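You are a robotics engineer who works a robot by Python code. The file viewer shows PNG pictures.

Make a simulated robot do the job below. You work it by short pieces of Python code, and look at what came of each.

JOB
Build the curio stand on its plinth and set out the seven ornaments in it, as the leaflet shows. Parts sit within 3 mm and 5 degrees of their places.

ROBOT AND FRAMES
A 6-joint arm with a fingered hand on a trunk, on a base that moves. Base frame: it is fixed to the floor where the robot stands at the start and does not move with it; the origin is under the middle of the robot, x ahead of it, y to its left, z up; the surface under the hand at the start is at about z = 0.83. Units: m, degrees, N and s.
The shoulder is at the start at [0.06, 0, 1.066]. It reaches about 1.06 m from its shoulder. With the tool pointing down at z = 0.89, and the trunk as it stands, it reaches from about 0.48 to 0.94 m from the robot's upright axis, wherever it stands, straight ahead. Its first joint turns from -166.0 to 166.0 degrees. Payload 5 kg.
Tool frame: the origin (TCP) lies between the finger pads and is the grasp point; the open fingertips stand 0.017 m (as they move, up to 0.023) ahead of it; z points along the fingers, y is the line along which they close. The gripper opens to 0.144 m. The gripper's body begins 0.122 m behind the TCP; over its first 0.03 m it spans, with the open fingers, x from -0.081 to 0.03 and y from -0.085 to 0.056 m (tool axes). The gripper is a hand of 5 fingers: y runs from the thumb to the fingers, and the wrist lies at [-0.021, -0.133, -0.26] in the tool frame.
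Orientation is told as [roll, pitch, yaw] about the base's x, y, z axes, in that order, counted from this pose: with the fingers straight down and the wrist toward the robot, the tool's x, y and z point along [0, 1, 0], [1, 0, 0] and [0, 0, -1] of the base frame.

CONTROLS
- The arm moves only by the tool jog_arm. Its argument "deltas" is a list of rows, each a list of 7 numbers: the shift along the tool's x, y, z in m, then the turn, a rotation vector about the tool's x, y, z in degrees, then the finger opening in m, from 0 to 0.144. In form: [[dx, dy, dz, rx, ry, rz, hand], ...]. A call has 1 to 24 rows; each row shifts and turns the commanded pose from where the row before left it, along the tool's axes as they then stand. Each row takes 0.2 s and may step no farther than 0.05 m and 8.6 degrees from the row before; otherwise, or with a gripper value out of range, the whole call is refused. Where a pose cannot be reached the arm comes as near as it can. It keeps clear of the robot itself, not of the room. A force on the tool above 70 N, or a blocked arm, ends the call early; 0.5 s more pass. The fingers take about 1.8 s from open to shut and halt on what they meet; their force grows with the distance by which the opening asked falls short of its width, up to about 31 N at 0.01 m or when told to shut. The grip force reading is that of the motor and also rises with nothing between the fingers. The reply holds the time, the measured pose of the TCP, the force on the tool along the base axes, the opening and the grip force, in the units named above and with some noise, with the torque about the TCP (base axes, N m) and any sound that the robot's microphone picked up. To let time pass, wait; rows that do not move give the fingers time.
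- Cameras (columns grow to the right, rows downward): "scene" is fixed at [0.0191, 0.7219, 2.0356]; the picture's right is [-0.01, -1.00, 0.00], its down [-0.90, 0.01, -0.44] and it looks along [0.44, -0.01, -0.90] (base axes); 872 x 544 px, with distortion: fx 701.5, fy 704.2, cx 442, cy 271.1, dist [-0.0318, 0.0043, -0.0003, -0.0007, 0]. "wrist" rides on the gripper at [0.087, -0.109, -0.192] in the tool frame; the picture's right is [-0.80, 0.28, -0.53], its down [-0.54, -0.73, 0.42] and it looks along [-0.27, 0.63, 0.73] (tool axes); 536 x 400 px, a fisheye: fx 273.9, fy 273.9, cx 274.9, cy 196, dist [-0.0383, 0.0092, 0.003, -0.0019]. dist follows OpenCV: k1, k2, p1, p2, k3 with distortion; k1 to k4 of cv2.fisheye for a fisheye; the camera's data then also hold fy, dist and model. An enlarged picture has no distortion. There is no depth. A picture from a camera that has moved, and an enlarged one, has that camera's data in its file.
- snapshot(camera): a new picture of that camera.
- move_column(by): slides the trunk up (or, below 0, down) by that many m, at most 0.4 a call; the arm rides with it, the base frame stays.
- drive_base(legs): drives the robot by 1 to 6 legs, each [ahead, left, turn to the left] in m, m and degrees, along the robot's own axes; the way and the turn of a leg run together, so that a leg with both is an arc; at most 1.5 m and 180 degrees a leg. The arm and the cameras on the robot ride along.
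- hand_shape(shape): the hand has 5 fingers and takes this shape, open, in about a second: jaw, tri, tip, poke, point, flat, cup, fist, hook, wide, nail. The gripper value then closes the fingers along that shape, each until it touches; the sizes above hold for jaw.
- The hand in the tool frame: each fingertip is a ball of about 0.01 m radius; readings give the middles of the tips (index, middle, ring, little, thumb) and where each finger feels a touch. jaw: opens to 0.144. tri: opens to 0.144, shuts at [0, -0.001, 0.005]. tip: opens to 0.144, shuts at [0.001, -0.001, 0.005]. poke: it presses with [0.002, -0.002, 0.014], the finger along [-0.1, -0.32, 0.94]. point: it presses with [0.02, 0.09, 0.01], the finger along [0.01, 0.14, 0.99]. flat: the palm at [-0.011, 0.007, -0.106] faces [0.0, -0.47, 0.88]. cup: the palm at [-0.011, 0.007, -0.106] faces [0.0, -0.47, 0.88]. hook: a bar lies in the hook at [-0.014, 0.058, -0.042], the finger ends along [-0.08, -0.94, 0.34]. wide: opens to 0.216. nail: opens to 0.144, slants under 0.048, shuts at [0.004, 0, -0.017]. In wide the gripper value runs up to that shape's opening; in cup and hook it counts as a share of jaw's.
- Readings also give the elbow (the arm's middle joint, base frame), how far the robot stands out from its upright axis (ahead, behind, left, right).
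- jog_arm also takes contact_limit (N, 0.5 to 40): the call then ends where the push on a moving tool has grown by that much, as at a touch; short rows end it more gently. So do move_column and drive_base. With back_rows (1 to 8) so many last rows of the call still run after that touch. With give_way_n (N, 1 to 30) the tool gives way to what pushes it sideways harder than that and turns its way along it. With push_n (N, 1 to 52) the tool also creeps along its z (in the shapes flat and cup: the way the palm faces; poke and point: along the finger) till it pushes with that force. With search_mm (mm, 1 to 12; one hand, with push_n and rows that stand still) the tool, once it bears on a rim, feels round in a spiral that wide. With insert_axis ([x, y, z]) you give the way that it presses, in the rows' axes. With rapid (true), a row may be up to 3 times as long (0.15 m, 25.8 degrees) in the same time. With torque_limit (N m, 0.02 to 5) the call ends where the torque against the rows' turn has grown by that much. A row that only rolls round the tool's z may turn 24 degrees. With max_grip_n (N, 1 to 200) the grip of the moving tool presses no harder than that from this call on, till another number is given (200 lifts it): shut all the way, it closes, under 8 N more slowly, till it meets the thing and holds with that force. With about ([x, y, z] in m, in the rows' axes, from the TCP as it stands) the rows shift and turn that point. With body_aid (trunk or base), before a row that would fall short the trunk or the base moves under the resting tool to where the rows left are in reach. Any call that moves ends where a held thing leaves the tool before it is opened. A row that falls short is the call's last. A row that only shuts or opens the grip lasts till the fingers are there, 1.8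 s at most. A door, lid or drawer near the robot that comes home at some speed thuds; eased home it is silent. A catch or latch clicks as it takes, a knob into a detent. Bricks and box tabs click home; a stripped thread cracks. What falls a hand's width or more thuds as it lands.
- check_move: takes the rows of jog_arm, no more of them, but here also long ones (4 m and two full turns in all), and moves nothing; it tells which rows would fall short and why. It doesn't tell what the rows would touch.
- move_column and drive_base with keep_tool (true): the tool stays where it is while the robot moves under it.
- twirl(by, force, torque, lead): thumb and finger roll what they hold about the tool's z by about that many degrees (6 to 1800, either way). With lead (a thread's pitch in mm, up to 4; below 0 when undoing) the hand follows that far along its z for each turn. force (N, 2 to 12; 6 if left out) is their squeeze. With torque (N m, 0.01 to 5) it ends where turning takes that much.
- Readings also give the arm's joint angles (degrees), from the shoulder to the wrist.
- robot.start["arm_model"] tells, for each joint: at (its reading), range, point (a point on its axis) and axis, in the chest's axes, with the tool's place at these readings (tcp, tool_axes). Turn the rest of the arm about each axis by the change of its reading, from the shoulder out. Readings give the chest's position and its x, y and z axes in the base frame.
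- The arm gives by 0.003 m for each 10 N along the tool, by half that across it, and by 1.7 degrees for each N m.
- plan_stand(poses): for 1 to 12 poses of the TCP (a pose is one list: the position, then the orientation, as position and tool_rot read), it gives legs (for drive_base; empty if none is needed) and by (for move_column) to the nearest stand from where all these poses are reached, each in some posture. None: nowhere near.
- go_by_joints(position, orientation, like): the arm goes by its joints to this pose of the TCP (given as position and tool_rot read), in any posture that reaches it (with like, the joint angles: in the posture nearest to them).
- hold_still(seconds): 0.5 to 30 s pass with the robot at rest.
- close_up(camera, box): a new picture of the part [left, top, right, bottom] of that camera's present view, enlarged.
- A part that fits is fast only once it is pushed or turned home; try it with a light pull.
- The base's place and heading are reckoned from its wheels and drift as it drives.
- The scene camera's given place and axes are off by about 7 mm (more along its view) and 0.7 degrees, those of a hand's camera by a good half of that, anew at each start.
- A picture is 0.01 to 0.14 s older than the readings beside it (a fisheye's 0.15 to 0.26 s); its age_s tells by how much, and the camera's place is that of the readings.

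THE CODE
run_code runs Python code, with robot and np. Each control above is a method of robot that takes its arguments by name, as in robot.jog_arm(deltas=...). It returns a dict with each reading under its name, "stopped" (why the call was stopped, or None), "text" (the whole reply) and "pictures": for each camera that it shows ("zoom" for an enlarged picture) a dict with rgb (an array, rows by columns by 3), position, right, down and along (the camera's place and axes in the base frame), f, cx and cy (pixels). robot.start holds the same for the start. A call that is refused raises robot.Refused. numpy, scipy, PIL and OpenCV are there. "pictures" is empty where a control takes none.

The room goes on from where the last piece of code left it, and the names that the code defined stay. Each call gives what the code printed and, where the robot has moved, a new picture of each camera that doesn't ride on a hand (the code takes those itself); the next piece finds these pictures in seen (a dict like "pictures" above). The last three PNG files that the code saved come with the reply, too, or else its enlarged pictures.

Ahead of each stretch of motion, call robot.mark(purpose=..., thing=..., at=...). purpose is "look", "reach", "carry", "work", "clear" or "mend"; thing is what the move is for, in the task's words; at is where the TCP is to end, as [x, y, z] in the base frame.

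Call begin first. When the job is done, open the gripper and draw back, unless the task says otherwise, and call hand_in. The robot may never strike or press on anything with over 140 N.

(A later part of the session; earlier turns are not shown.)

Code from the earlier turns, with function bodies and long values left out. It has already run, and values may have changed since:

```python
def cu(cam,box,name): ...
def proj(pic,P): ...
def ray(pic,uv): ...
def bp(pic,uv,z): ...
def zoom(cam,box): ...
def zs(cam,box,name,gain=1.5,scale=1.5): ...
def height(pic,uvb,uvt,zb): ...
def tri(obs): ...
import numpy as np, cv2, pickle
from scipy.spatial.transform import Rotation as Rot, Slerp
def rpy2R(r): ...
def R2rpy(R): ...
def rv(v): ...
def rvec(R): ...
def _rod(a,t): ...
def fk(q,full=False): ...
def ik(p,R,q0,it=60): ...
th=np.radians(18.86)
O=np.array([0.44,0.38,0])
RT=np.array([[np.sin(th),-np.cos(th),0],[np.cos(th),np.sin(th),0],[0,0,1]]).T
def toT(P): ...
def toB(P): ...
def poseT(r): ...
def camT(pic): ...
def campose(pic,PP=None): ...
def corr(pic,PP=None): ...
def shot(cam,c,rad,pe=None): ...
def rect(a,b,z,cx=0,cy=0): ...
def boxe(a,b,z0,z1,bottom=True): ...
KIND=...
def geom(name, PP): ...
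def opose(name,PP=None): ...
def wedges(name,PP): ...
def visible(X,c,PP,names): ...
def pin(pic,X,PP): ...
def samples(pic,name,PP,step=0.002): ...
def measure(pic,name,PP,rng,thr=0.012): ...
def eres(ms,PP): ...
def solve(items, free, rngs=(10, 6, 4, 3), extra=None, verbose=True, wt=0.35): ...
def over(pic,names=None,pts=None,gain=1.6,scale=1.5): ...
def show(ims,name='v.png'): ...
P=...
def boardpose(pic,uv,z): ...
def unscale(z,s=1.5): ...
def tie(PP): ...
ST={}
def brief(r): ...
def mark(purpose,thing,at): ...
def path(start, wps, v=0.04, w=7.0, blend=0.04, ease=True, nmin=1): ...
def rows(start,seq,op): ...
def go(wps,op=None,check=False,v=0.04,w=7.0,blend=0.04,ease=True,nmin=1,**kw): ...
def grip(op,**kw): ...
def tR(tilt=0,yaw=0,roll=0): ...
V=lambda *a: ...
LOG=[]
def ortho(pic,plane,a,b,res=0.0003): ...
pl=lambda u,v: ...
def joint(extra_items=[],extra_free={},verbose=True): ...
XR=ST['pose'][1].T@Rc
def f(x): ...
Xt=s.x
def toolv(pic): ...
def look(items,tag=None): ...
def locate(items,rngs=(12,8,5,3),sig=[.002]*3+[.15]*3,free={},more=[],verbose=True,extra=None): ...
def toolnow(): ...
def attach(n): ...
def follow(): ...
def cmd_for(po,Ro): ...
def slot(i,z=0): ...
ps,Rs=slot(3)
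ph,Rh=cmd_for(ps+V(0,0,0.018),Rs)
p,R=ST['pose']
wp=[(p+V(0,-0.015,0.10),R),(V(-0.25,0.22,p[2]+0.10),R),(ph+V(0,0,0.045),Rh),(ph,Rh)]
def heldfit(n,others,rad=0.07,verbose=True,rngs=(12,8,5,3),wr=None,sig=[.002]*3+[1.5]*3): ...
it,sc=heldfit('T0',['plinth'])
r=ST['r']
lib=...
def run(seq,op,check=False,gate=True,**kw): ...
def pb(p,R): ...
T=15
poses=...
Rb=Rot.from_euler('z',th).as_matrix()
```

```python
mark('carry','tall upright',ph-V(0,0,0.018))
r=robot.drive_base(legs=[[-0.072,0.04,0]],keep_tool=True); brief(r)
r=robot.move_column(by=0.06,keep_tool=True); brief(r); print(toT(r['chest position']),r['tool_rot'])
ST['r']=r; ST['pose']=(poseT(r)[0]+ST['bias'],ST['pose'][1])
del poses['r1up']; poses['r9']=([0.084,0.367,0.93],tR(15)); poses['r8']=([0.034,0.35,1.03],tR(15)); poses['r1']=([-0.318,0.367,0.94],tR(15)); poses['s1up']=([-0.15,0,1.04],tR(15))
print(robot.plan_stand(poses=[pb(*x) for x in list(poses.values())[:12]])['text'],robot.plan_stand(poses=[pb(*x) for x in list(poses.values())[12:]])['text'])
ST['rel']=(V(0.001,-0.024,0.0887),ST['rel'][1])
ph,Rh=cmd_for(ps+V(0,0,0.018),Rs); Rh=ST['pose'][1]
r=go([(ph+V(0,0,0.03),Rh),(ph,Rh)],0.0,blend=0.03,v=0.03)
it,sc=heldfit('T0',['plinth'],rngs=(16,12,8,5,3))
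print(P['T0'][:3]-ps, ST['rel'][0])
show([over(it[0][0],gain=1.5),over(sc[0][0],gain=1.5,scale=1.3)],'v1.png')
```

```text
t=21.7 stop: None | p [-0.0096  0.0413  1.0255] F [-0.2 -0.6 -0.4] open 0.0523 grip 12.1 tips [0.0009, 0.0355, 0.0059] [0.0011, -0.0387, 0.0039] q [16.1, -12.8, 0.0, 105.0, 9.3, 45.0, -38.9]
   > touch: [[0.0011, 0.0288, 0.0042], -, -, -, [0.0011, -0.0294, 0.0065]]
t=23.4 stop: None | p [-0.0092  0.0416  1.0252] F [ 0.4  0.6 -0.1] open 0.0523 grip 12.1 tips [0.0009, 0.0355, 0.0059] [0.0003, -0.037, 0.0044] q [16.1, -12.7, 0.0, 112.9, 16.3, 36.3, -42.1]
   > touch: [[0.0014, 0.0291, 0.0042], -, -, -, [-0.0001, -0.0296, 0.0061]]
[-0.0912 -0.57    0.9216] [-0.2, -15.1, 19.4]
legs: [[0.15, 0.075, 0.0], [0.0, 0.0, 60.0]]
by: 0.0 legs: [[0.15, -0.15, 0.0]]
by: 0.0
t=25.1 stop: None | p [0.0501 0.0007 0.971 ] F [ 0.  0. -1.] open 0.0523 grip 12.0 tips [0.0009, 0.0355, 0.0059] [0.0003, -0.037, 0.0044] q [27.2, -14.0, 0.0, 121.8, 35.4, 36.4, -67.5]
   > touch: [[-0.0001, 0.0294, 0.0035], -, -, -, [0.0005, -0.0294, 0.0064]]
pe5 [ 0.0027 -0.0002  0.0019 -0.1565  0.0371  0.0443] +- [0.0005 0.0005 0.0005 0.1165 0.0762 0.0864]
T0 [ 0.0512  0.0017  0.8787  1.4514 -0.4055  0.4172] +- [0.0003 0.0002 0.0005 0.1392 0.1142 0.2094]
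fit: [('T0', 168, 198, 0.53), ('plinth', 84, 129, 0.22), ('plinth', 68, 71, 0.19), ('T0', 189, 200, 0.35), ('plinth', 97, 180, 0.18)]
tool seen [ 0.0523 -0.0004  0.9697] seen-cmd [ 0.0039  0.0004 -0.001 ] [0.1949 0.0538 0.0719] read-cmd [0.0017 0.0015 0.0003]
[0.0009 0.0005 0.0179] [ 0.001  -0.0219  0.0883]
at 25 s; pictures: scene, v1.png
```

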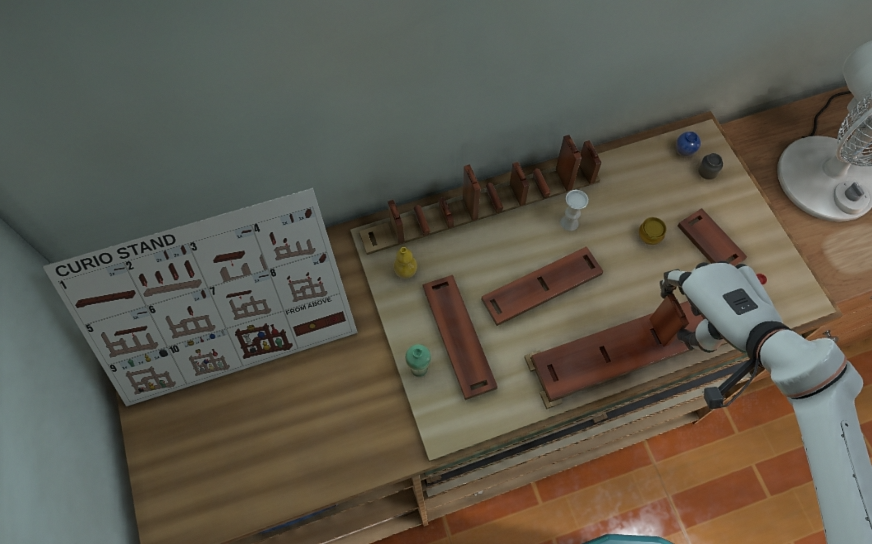

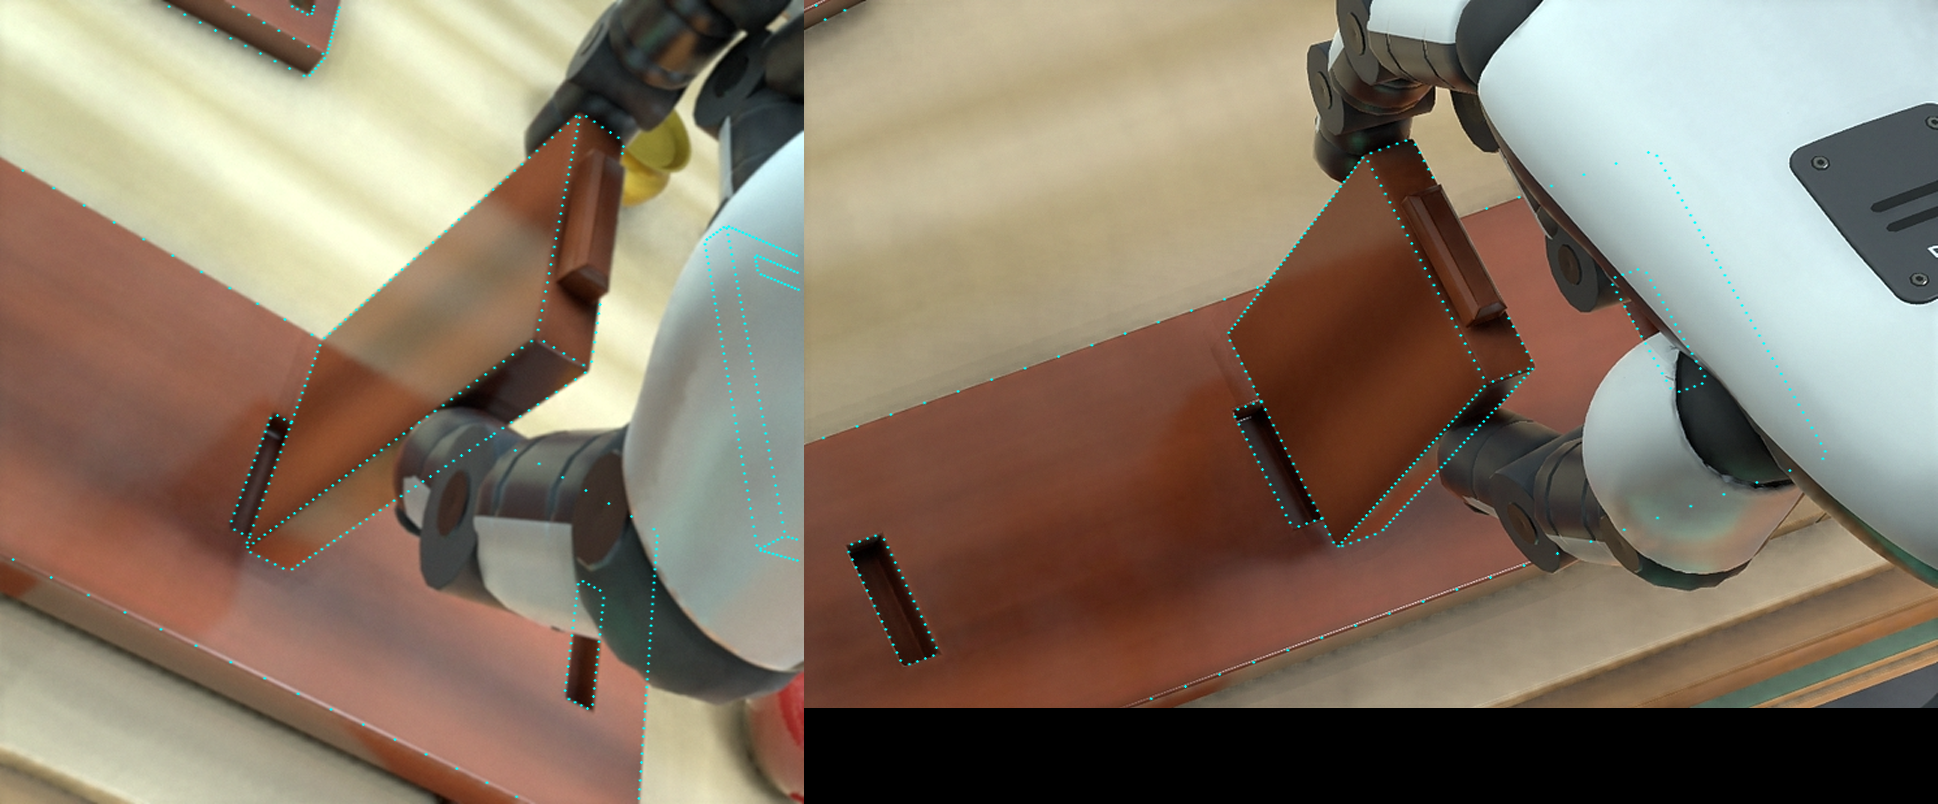

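```python
lib=r'''
def lower(ps,Rs,h0=0.009,over_=0.0015,limit=4,step=0.002,**kw):
    p1,R1=cmd_for(ps+V(0,0,h0),Rs); p2,_=cmd_for(ps-V(0,0,over_),Rs)
    seq=path(ST['pose'],[(p1,R1)],v=0.005,w=1.5,ease=False,nmin=2)+path((p1,R1),[(p2,R1)],v=step,ease=False)
    r=run(seq,ST['op'],contact_limit=limit,**kw); return r
'''
open('lib4.py','a').write(lib); exec(lib)
r=lower(ps,Rs)
it,sc=heldfit('T0',['plinth'],rngs=(10,6,4,3))
print(P['T0'][:3]-ps, ST['rel'][0])
show([over(it[0][0],gain=1.5),over(sc[0][0],gain=1.5,scale=1.3)],'v1.png')
```

```text
t=27.5 stop: stopped in row 8: the force on the tool changed by as much as was asked; the commanded pose now lies on the row's line, as far along as the tool got | p [0.0497 0.002  0.954 ] F [ 0.6 -0.2  0. ] open 0.0526 grip 11.8 tips [0.0009, 0.0355, 0.0059] [0.0003, -0.037, 0.0044] q [27.0, -12.4, 0.0, 122.1, 35.6, 35.7, -67.6]
   > touch: [[-0.0003, 0.0298, 0.0036], -, -, -, [-0.0005, -0.0289, 0.0057]]
   > stopped in row 8: the force on the tool changed by as much as was asked; the commanded pose now lies on the row's line, as far along as the tool got
pe6 [ 0.0016 -0.0001  0.0014 -0.1914 -0.064  -0.0577] +- [0.0005 0.0006 0.0006 0.1209 0.0841 0.0916]
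T0 [ 0.0503  0.0008  0.8619 -0.1677  0.4797  0.5647] +- [0.0003 0.0002 0.0006 0.1393 0.11   0.1987]
fit: [('T0', 183, 198, 0.42), ('plinth', 53, 113, 0.32), ('plinth', 67, 67, 0.86), ('T0', 189, 200, 0.25), ('plinth', 67, 160, 0.17)]
tool seen [0.0528 0.0011 0.9529] seen-cmd [ 0.0048  0.0001 -0.0005] [0.1983 0.0612 0.201 ] read-cmd [0.0017 0.001  0.0006]
[ 0.     -0.0003  0.0011] [ 0.0018 -0.0219  0.0884]
at 27 s; pictures: scene, v1.png
```

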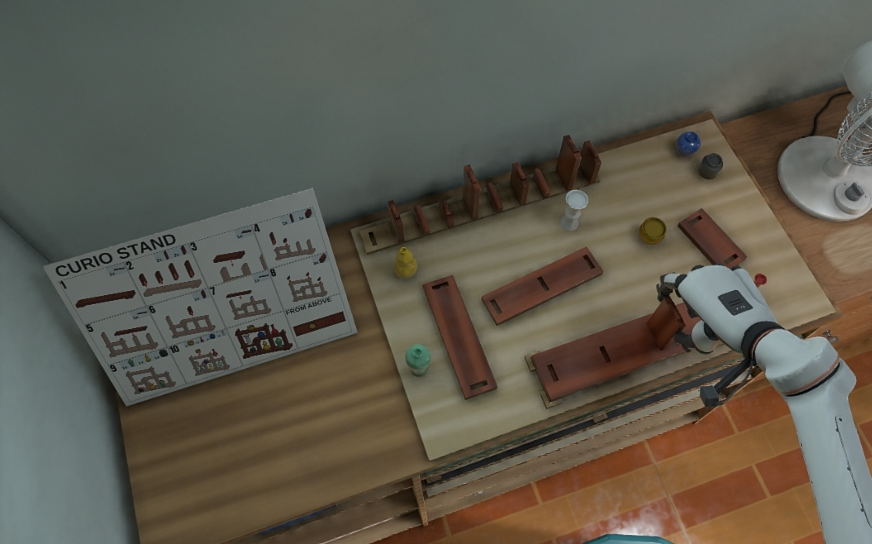

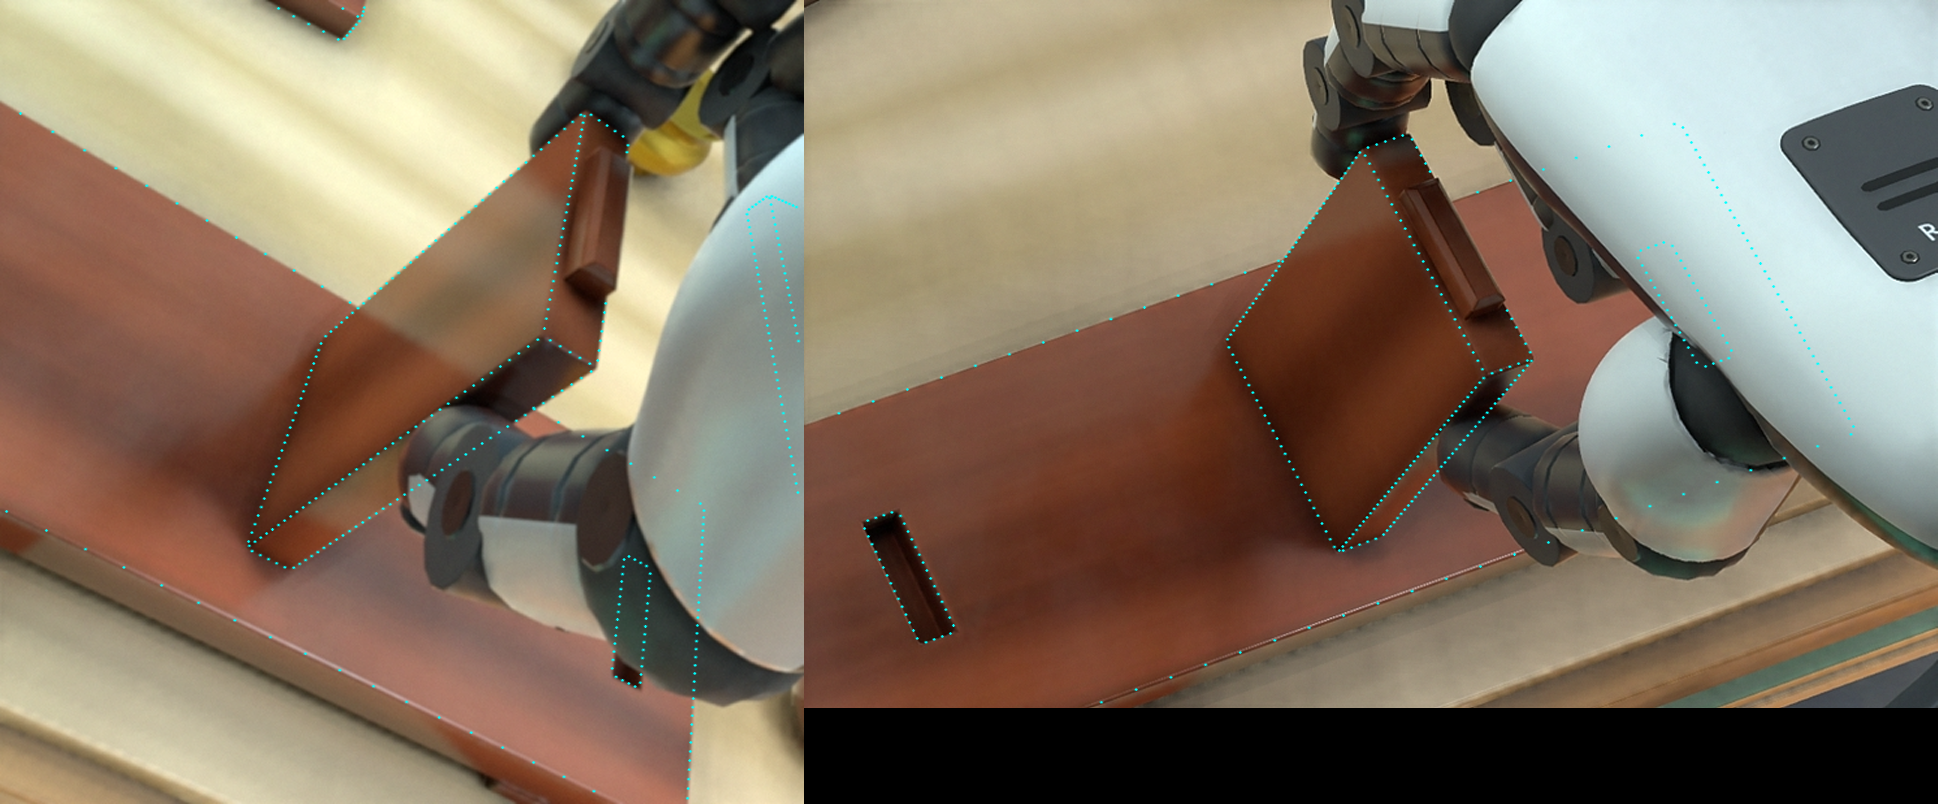

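```python
lib=r'''
HH=lambda n:{'T':P['dim'][7],'M':P['dim'][8],'S':P['dim'][9]}[KIND[n]]
def release(thing,op,wps,v=0.03,blend=0.02):
    mark('clear',thing,wps[-1][0]+ST['off'])
    seq=[ST['pose']]+path(ST['pose'],wps,v=v,blend=blend); ST['held']=None
    return run(seq,op)
def cmdT(p,R): return p-ST['off'], rv(ST['offR']).T@R
def gpose(n,tilt=15,depth=0.016,roll=0):
    po,Ro=opose(n); R=tR(tilt,P[n][5],roll)
    return po+V(0,0,HH(n)-depth)-R@V(0,-0.0005,0.005)*V(1,1,0),R
def straddle(n,thing,via=[],tilt=15,depth=0.016,roll=0,op=0.070,up=0.05):
    g,Rg=gpose(n,tilt,depth,roll); mark('reach',thing,g); g,Rg=cmdT(g,Rg)
    return go(list(via)+[(g+V(0,-0.004,up),Rg),(g,Rg)],op,blend=0.022)
def seetips(n,others,wr=None,rngs=(14,10,6,4,3),gain=1.6):
    po,Ro=opose(n); H=geom(n,P)[1][0][1][2]
    it=locate(wr or [(po+V(0,0,H/2),0.08,[n]+others)],rngs=rngs)
    p,R=ST['tv']; tips=p+np.array(ST['r']['fingertips'])@R.T; print('tips',(tips[[0,4]]-po)@Ro)
    show([over(a,None,tips[[0,4]],gain=gain) for a,_ in it],'v1.png'); return it
def pinch(g,Rg,force=12,pre=None):
    g,Rg=cmdT(g,Rg); d=np.linalg.norm(g-ST['pose'][0]); print('correction',g-ST['pose'][0])
    seq=path(ST['pose'],[(g,ST['pose'][1])],v=0.005,ease=False) if d>0.0012 else []
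    last=seq[-1] if seq else ST['pose']
    return run(seq+[last],[pre or ST['op']-0.004]*len(seq)+[0.0],max_grip_n=force)
'''
open('lib4.py','a').write(lib); exec(lib)
p,R=ST['pose']
r=release('tall upright',0.070,[(p+V(0,0,0.07),R)])
P['T0']=np.r_[ps,P['plinth'][3:]]
sc=[(shot('scene',ps+V(0,0,0.055),0.08),['T0','plinth'])]
solve(sc,{'T0':(None,[.001,.001,.001,1.5,1.5,1.5])},rngs=(6,4,3)); print(P['T0'][:3]-ps)
r=straddle('T4','tall upright',via=[(p+V(-0.04,0.07,0.075),R)])
it=seetips('T4',['S3','M1'],wr=[(P['T4'][:3]+V(0,0,0.05),0.08,['T4','S3']),(P['M1'][:3]+V(0.02,0,0.03),0.07,['M1','S3'])])
```

```text
t=30.0 stop: None | p [0.0495 0.0015 1.0233] F [ 0.6 -0.3 -1. ] open 0.0701 grip 0.1 tips [0.0005, 0.0449, 0.0058] [0.0002, -0.0461, 0.0041] q [26.9, -14.5, 0.0, 114.2, 23.8, 44.6, -58.6]
T0 [ 0.0505  0.0009  0.861  -0.271   0.1455  0.5567] +- [0.0004 0.0003 0.0009 0.1441 0.131  0.2845]
fit: [('T0', 200, 200, 0.22), ('plinth', 113, 160, 0.2)]
[ 0.0003 -0.0002  0.0002]
t=33.9 stop: None | p [-0.171   0.368   0.9433] F [ 0.3  0.8 -0.4] open 0.0701 grip 0.1 tips [0.0005, 0.0449, 0.0058] [0.0002, -0.0461, 0.0041] q [-4.9, 43.4, 0.0, 50.6, -16.5, 39.9, -2.6]
pe7 [ 0.0017  0.0015 -0.0009  0.1708  0.0261  0.2932] +- [0.0005 0.0005 0.0004 0.1228 0.0901 0.0992]
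fit: [('T4', 122, 198, 0.58), ('S3', 73, 136, 0.69), ('M1', 129, 185, 0.47), ('S3', 68, 114, 0.59)]
tool seen [-0.1697  0.3684  0.9409] seen-cmd [0.0027 0.002  0.0004] [0.2279 0.0666 0.2262] read-cmd [0.0013 0.0017 0.0028]
tips [[-0.0026  0.046   0.1012]
 [-0.0023 -0.0423  0.0792]]
at 34 s; pictures: scene, v1.png
```

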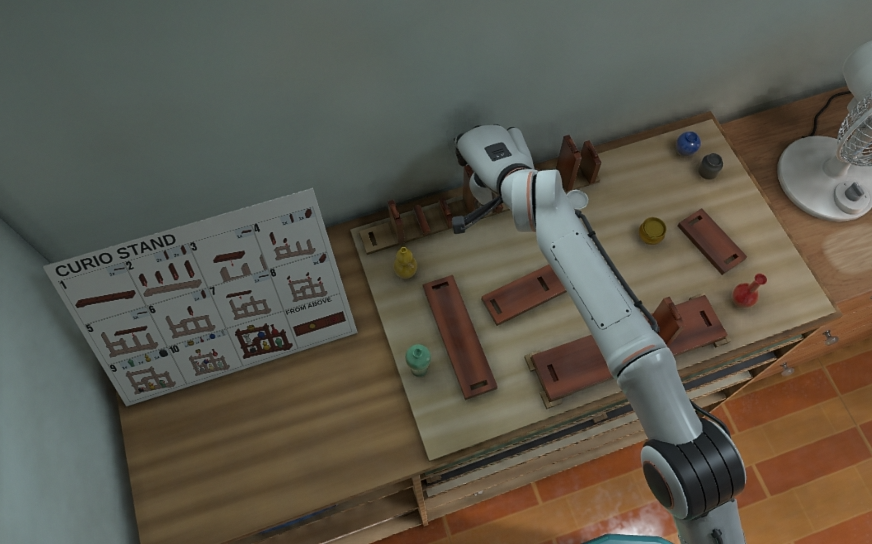

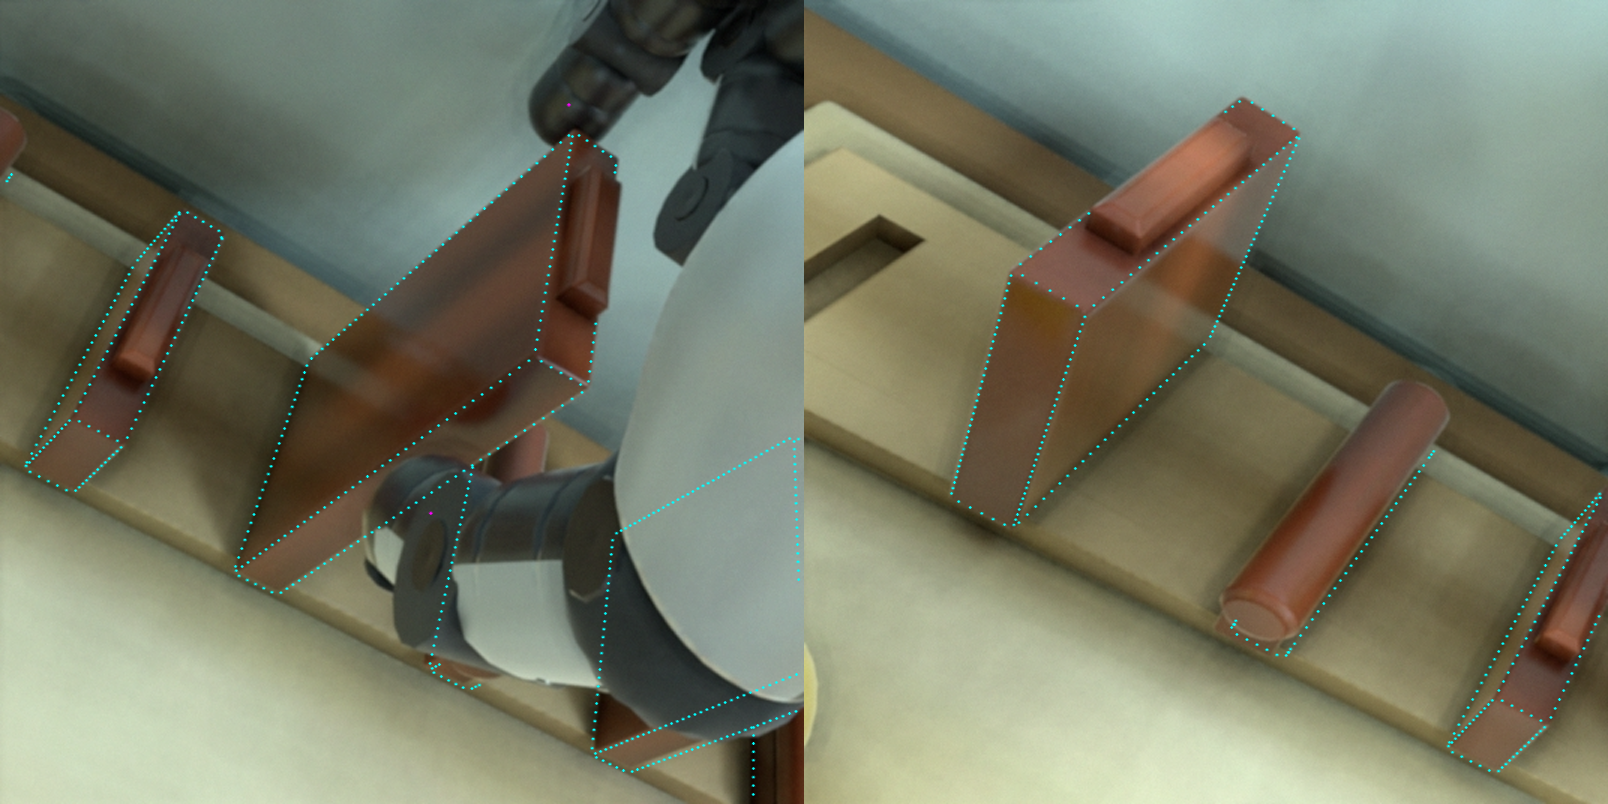

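```python
lib=r'''
def carry(n,thing,ps,Rs,via,h=0.018,lift=0.03,app=0.04,v=0.04):
    attach(n); t,Q=ST['rel']; ph,Rh=cmd_for(ps+V(0,0,h),Rs); mark('carry',thing,ph+ST['off']-V(0,0,h))
    p,R=ST['pose']
    s1=path((p,R),[(p+V(0,0,0.012),R)],v=0.006,ease=False)
    wps=[(p+V(0,0,lift),R)]+[(V(*x),Rh) if len(x)==3 else x for x in via]+[(ph+V(0,0,app),Rh),(ph,Rh)]
    return run(s1+path(s1[-1],wps,v=v,blend=0.025),0.0)
def hf(n,others,ps,Rs,**kw):
    it,sc=heldfit(n,others,**kw); po,Ro=opose(n)
    print('OFFSET',(po-ps)@Rs,rvec(Rs.T@Ro),'rel',ST['rel'][0])
    show([over(it[0][0],gain=1.5,scale=1.2),over(sc[0][0],gain=1.5,scale=1.15)],'v1.png'); return it,sc
'''
open('lib4.py','a').write(lib); exec(lib)
r=pinch(*gpose('T4'))
assert 0.048<r['opening']<0.058
ps,Rs=slot(4)
r=carry('T4','tall upright',ps,Rs,[(-0.15,0.27,1.0),(0.12,0.14,1.02)],lift=0.04)
it,sc=hf('T4',['plinth','T0'],ps,Rs,rngs=(16,12,8,5,3))
```

```text
correction [ 0.0021 -0.0019 -0.0009]
t=35.6 stop: None | p [-0.1688  0.3651  0.9425] F [ 0.1 -0.1  0.2] open 0.0536 grip 12.2 tips [0.0012, 0.0349, 0.0056] [-0.0007, -0.0382, 0.0045] q [-4.7, 43.1, 0.0, 51.2, -16.2, 39.6, -2.8]
   > touch: [[0.0016, 0.0276, 0.0043], -, -, -, [0.0002, -0.0303, 0.0055]]
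t=40.8 stop: None | p [0.1496 0.     0.9752] F [ 0.7 -0.8 -0.5] open 0.0519 grip 11.9 tips [0.0001, 0.0351, 0.0056] [-0.0007, -0.0382, 0.0045] q [39.7, -5.3, 0.0, 112.8, 38.8, 46.8, -82.9]
   > touch: [[-0.0001, 0.0282, 0.004], -, -, -, [0.0009, -0.0287, 0.0063]]
pe8 [ 0.0055  0.0011 -0.001  -0.0935  0.1466  0.1184] +- [0.0004 0.0005 0.0004 0.0996 0.0662 0.1023]
T4 [ 0.1538  0.0006  0.8788  1.7822 -0.3124 -0.1862] +- [0.0003 0.0002 0.0005 0.1463 0.117  0.2027]
fit: [('T4', 183, 198, 0.5), ('plinth', 57, 57, 0.64), ('T0', 12, 30, 0.18), ('plinth', 30, 30, 0.31), ('T0', 149, 173, 0.85), ('T4', 182, 200, 0.42), ('plinth', 66, 66, 0.31), ('T0', 182, 182, 0.33)]
tool seen [ 0.1552 -0.0007  0.9721] seen-cmd [ 0.0071  0.0007 -0.0006] [0.1717 0.1462 0.1814] read-cmd [0.0015 0.0014 0.0025]
OFFSET [ 0.0031 -0.0009  0.0179] [ 1.7816 -0.3158 -0.4013] rel [ 0.0012 -0.0229  0.0905]
at 41 s; pictures: scene, v1.png
```

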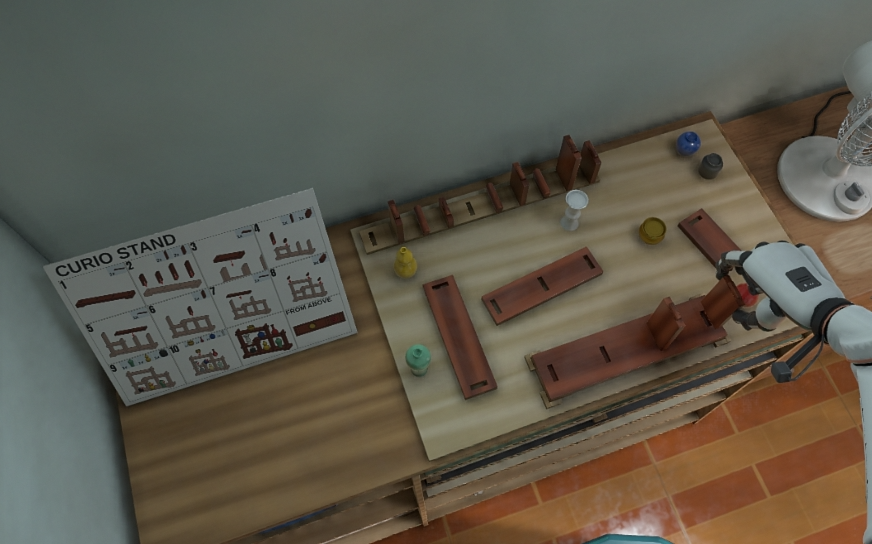

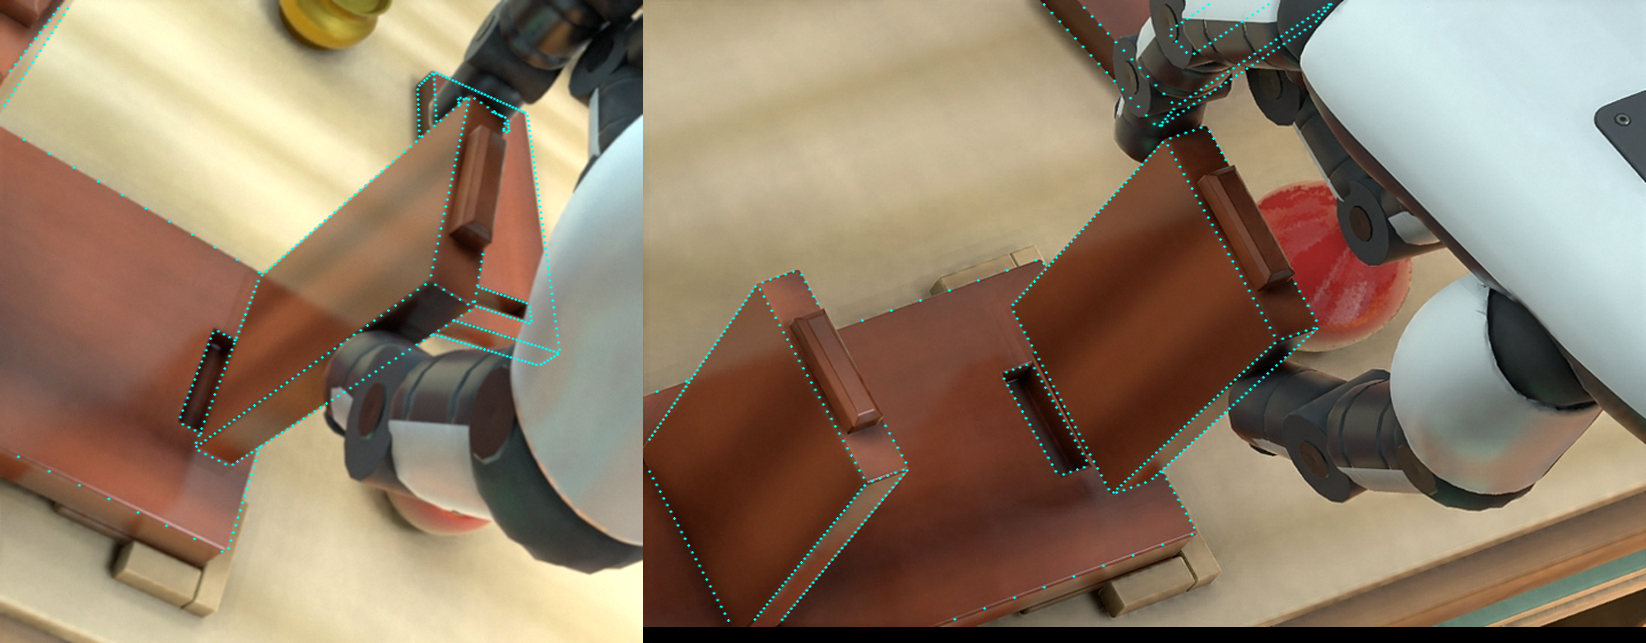

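```python
r=lower(ps,Rs)
it,sc=hf('T4',['plinth','T0'],ps,Rs,rngs=(10,6,4,3))
for L in LOG:
    if 'tv' in L: print(L['k'],L['cmd'][0],L['tv'][0]-L['cmd'][0],L['tv'][0]-poseT(L['r'])[0],P[L['k']][:3])
```

```text
t=42.8 stop: None | p [0.1478 0.0045 0.9575] F [-0.2 -0.3  0.9] open 0.0518 grip 11.3 tips [0.0001, 0.0351, 0.0056] [-0.0007, -0.0382, 0.0045] q [38.7, -3.5, 0.0, 112.6, 37.9, 46.1, -81.9]
   > touch: [[-0.0002, 0.0292, 0.0041], -, -, -, [0.0004, -0.0291, 0.0065]]
pe9 [ 0.0046  0.0011  0.0005 -0.1883 -0.0064  0.1661] +- [0.0004 0.0005 0.0004 0.1025 0.0711 0.1116]
T4 [ 0.15    0.0014  0.862  -0.0967 -0.5117  0.0955] +- [0.0003 0.0002 0.0005 0.1417 0.1095 0.1943]
fit: [('T4', 184, 199, 0.57), ('plinth', 38, 38, 0.36), ('T0', 20, 35, 0.62), ('plinth', 25, 25, 0.75), ('T0', 133, 154, 1.23), ('T4', 183, 200, 0.22), ('plinth', 31, 31, 0.46), ('T0', 200, 200, 0.34)]
tool seen [0.1511 0.0032 0.9554] seen-cmd [0.0056 0.0007 0.0022] [0.1476 0.2509 0.1769] read-cmd [0.0023 0.002  0.0043]
OFFSET [-0.0007 -0.0001  0.0012] [-0.0976 -0.5115 -0.1196] rel [ 0.0003 -0.023   0.0906]
pe5 [ 0.0484 -0.0008  0.9707] [ 0.0039  0.0004 -0.001 ] [ 0.0022 -0.0011 -0.0013] [ 0.0027 -0.0002  0.0019]
pe6 [0.048  0.001  0.9534] [ 0.0048  0.0001 -0.0005] [ 0.0031 -0.0009 -0.0011] [ 0.0016 -0.0001  0.0014]
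pe7 [-0.1723  0.3664  0.9405] [0.0027 0.002  0.0004] [ 0.0014  0.0004 -0.0024] [ 0.0017  0.0015 -0.0009]
pe8 [ 0.1481 -0.0014  0.9727] [ 0.0071  0.0007 -0.0006] [ 0.0056 -0.0007 -0.0031] [ 0.0055  0.0011 -0.001 ]
pe9 [0.1455 0.0025 0.9532] [0.0056 0.0007 0.0022] [ 0.0033 -0.0013 -0.0021] [0.0046 0.0011 0.0005]
at 43 s; pictures: scene, v1.png
```

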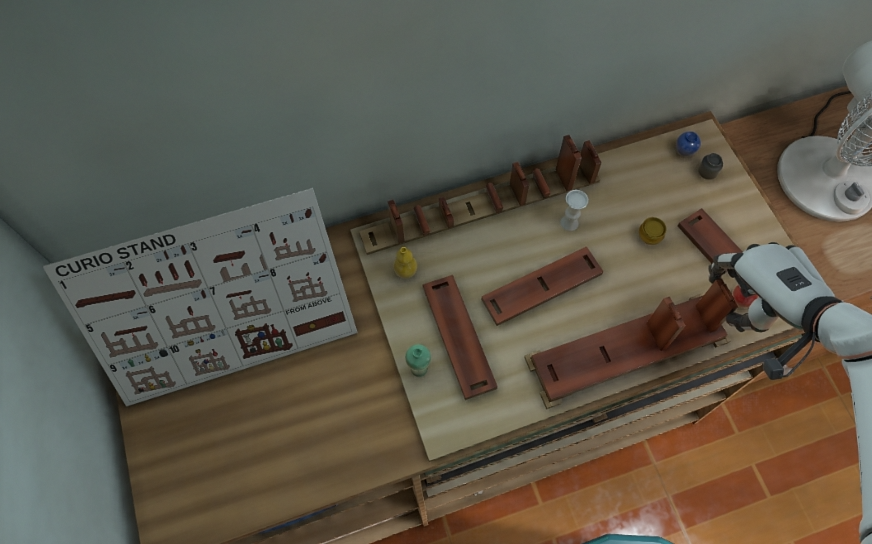

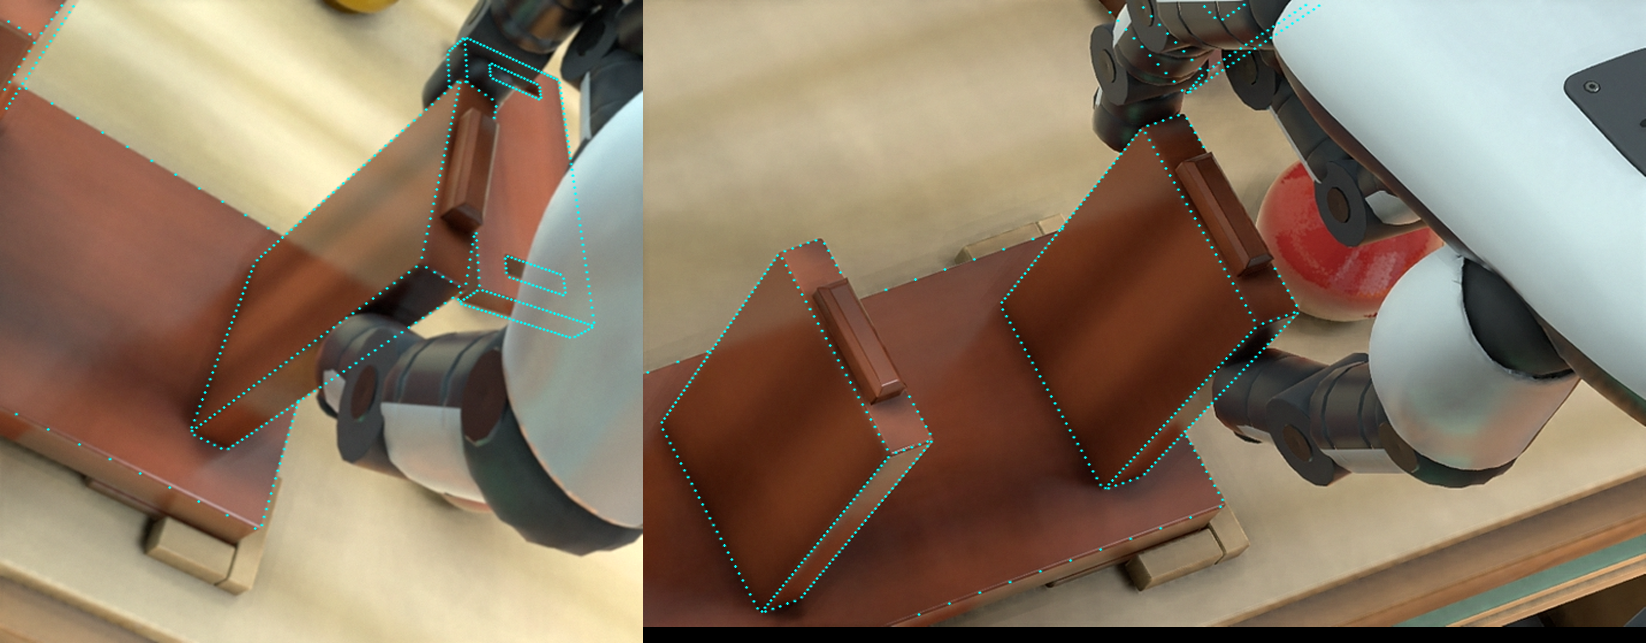

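```python
lib=r'''
def placed(n,ps,Rs,others,rad=0.08):
    P[n]=np.r_[ps,rvec(Rs)]; H=geom(n,P)[1][0][1][2]
    sc=[(shot('scene',ps+V(0,0,H/2),rad),[n]+others)]
    solve(sc,{n:(None,[.001,.001,.0007,1.5,1.5,1.5])},rngs=(6,4,3),verbose=False); po,Ro=opose(n)
    print('PLACED',n,(po-ps)@Rs,rvec(Rs.T@Ro)); return sc
'''
open('lib4.py','a').write(lib); exec(lib)
p,R=ST['pose']
r=release('tall upright',0.070,[(p+V(0,0,0.07),R)])
placed('T4',ps,Rs,['plinth'])
ST['off']=V(0.0045,0.002,0.0)
r=straddle('M9','medium upright',via=[(p+V(-0.02,0.09,0.075),R),(V(0.085,0.31,0.99),R)],depth=0.014)
it=seetips('M9',['T8'],wr=[(P['M9'][:3]+V(-0.02,0,0.05),0.08,['M9','T8']),(P['M6'][:3]+V(0.0,0,0.03),0.07,['M6'])])
```

```text
t=45.4 stop: None | p [0.1463 0.005  1.0264] F [-0.5 -0.   0.3] open 0.0685 grip 0.1 tips [0.0002, 0.0458, 0.0058] [-0.0002, -0.0461, 0.0046] q [38.6, -5.3, 0.0, 104.8, 28.1, 53.9, -73.8]
PLACED T4 [-0.0002  0.0002  0.    ] [-0.2373  0.1319  0.0202]
t=48.4 stop: None | p [0.0812 0.3681 0.9052] F [-0.6  0.4  0.2] open 0.0686 grip 0.2 tips [0.0002, 0.0458, 0.0058] [-0.0002, -0.0461, 0.0046] q [15.7, 50.0, 0.0, 44.9, 10.7, 42.3, -39.4]
pe10 [ 0.0034  0.0025  0.0006  0.0713  0.2433 -0.0647] +- [0.0004 0.0004 0.0003 0.1165 0.0749 0.0942]
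fit: [('M9', 109, 183, 0.63), ('T8', 138, 198, 0.78), ('M6', 135, 184, 0.47)]
tool seen [0.0838 0.3673 0.9035] seen-cmd [0.0045 0.0021 0.0016] [0.1755 0.2075 0.2824] read-cmd [0.0019 0.003  0.0034]
tips [[-0.0002  0.0451  0.064 ]
 [ 0.0003 -0.044   0.0414]]
at 48 s; pictures: scene, v1.png
```

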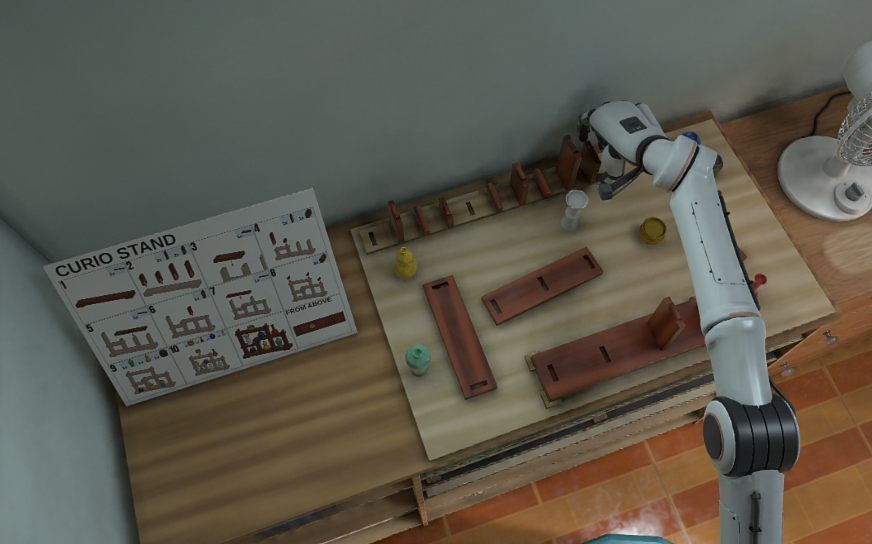

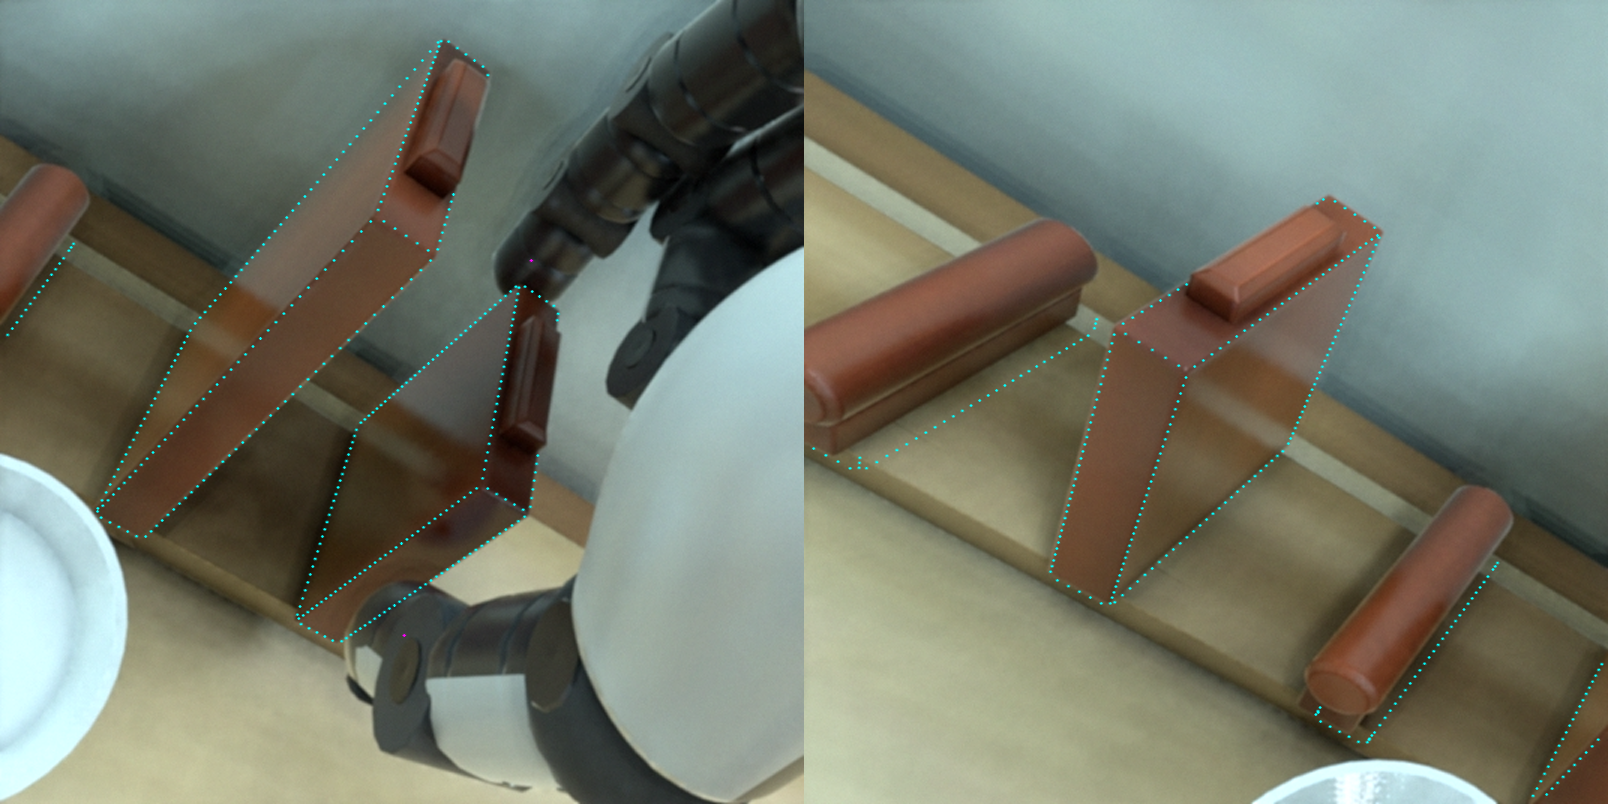

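```python
for i,n in ((2,'C2'),(5,'C5'),(7,'C7')): P[n]=P['M1']+(P['M9']-P['M1'])*(i-1)/8; P[n][3:]=[0,0,0.3]
r=pinch(*gpose('M9',depth=0.0155))
assert 0.048<r['opening']<0.058
ps,Rs=slot(2)
r=carry('M9','medium upright',ps,Rs,[(0.078,0.21,0.965),(-0.053,0.12,0.975)],lift=0.04)
it,sc=hf('M9',['plinth'],ps,Rs,rngs=(16,12,8,5,3))
```

```text
correction [-0.     -0.0001 -0.0031]
t=49.9 stop: None | p [0.0807 0.3674 0.9024] F [ 0.1 -1.1  0.6] open 0.0533 grip 12.1 tips [0.0002, 0.0352, 0.0051] [-0.0003, -0.0377, 0.0043] q [15.7, 50.0, 0.0, 45.1, 10.9, 41.9, -39.4]
   > touch: [[-0.0004, 0.028, 0.0038], -, -, -, [0.0005, -0.0296, 0.0058]]
t=54.0 stop: None | p [-0.0535 -0.0025  0.9333] F [-0.8 -0.2 -0.6] open 0.0531 grip 12.0 tips [0.0002, 0.0352, 0.0051] [-0.0003, -0.0377, 0.0043] q [10.3, -18.7, 0.0, 131.0, 21.5, 20.8, -37.7]
   > touch: [[-0.0007, 0.0279, 0.004], -, -, -, [0.0002, -0.0301, 0.0059]]
pe11 [ 0.0038 -0.0003  0.0016 -0.0665  0.206   0.2645] +- [0.0006 0.0005 0.0005 0.1275 0.1162 0.1031]
M9 [-0.0523 -0.0033  0.8788  2.1352 -0.1812 -0.0267] +- [0.0002 0.0002 0.0006 0.2368 0.1602 0.2206]
fit: [('M9', 139, 184, 0.53), ('plinth', 47, 53, 0.76), ('plinth', 103, 103, 0.71), ('M9', 169, 186, 0.33), ('plinth', 102, 127, 0.31)]
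tool seen [-0.0509 -0.0025  0.931 ] seen-cmd [ 0.0039 -0.0003 -0.0008] [0.134  0.1922 0.2209] read-cmd [ 0.0013 -0.0003  0.0015]
OFFSET [-0.0021 -0.004   0.018 ] [ 2.1349 -0.1852 -0.2418] rel [ 0.0015 -0.0142  0.0502]
at 54 s; pictures: scene, v1.png
```

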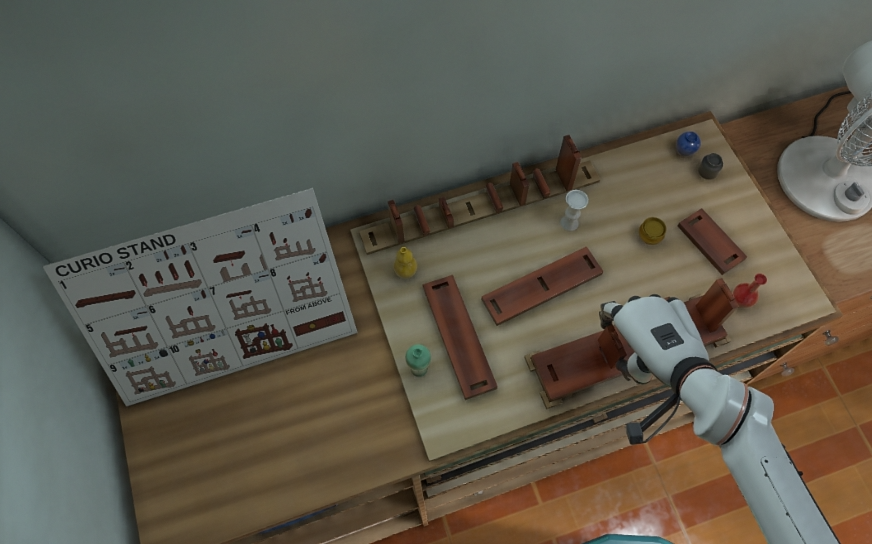

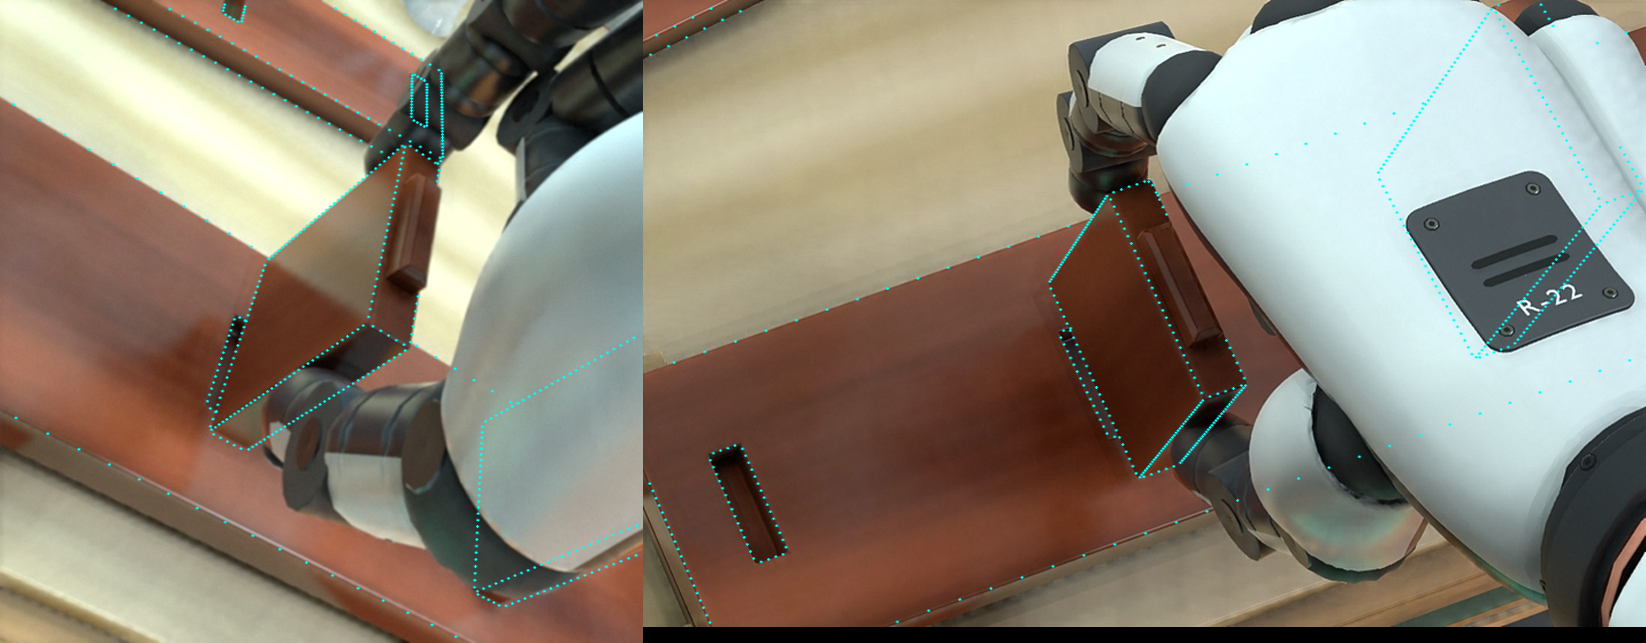

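```python
r=lower(ps,Rs)
it,sc=hf('M9',['plinth'],ps,Rs,rngs=(10,6,4,3))
```

```text
t=56.0 stop: stopped in row 7: the force on the tool changed by as much as was asked; the commanded pose now lies on the row's line, as far along as the tool got | p [-0.0511  0.0042  0.9223] F [-0.2 -0.  -0.5] open 0.0517 grip 12.0 tips [0.0005, 0.0329, 0.0053] [0.0, -0.0368, 0.0041] q [10.4, -15.7, 0.0, 129.2, 20.3, 22.0, -37.6]
   > touch: [[0.0001, 0.0291, 0.0038], -, -, -, [-0.0005, -0.028, 0.005]]
   > stopped in row 7: the force on the tool changed by as much as was asked; the commanded pose now lies on the row's line, as far along as the tool got
pe12 [ 0.0036 -0.0003  0.0001 -0.1029  0.3027  0.1033] +- [0.0006 0.0005 0.0005 0.1277 0.1176 0.0948]
M9 [-0.0509  0.0014  0.8656 -0.4896  1.3451  0.0113] +- [0.0003 0.0003 0.0006 0.288  0.1717 0.2669]
fit: [('M9', 142, 183, 0.49), ('plinth', 48, 54, 0.25), ('plinth', 101, 102, 0.3), ('M9', 152, 185, 0.76), ('plinth', 105, 129, 0.28)]
tool seen [-0.0488  0.0034  0.919 ] seen-cmd [ 0.0037  0.0005 -0.0007] [0.1278 0.1256 0.233 ] read-cmd [0.0014 0.0013 0.0026]
OFFSET [-0.0006  0.0007  0.0048] [-0.4871  1.346  -0.2038] rel [ 0.002  -0.0138  0.0516]
at 56 s; pictures: scene, v1.png
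```

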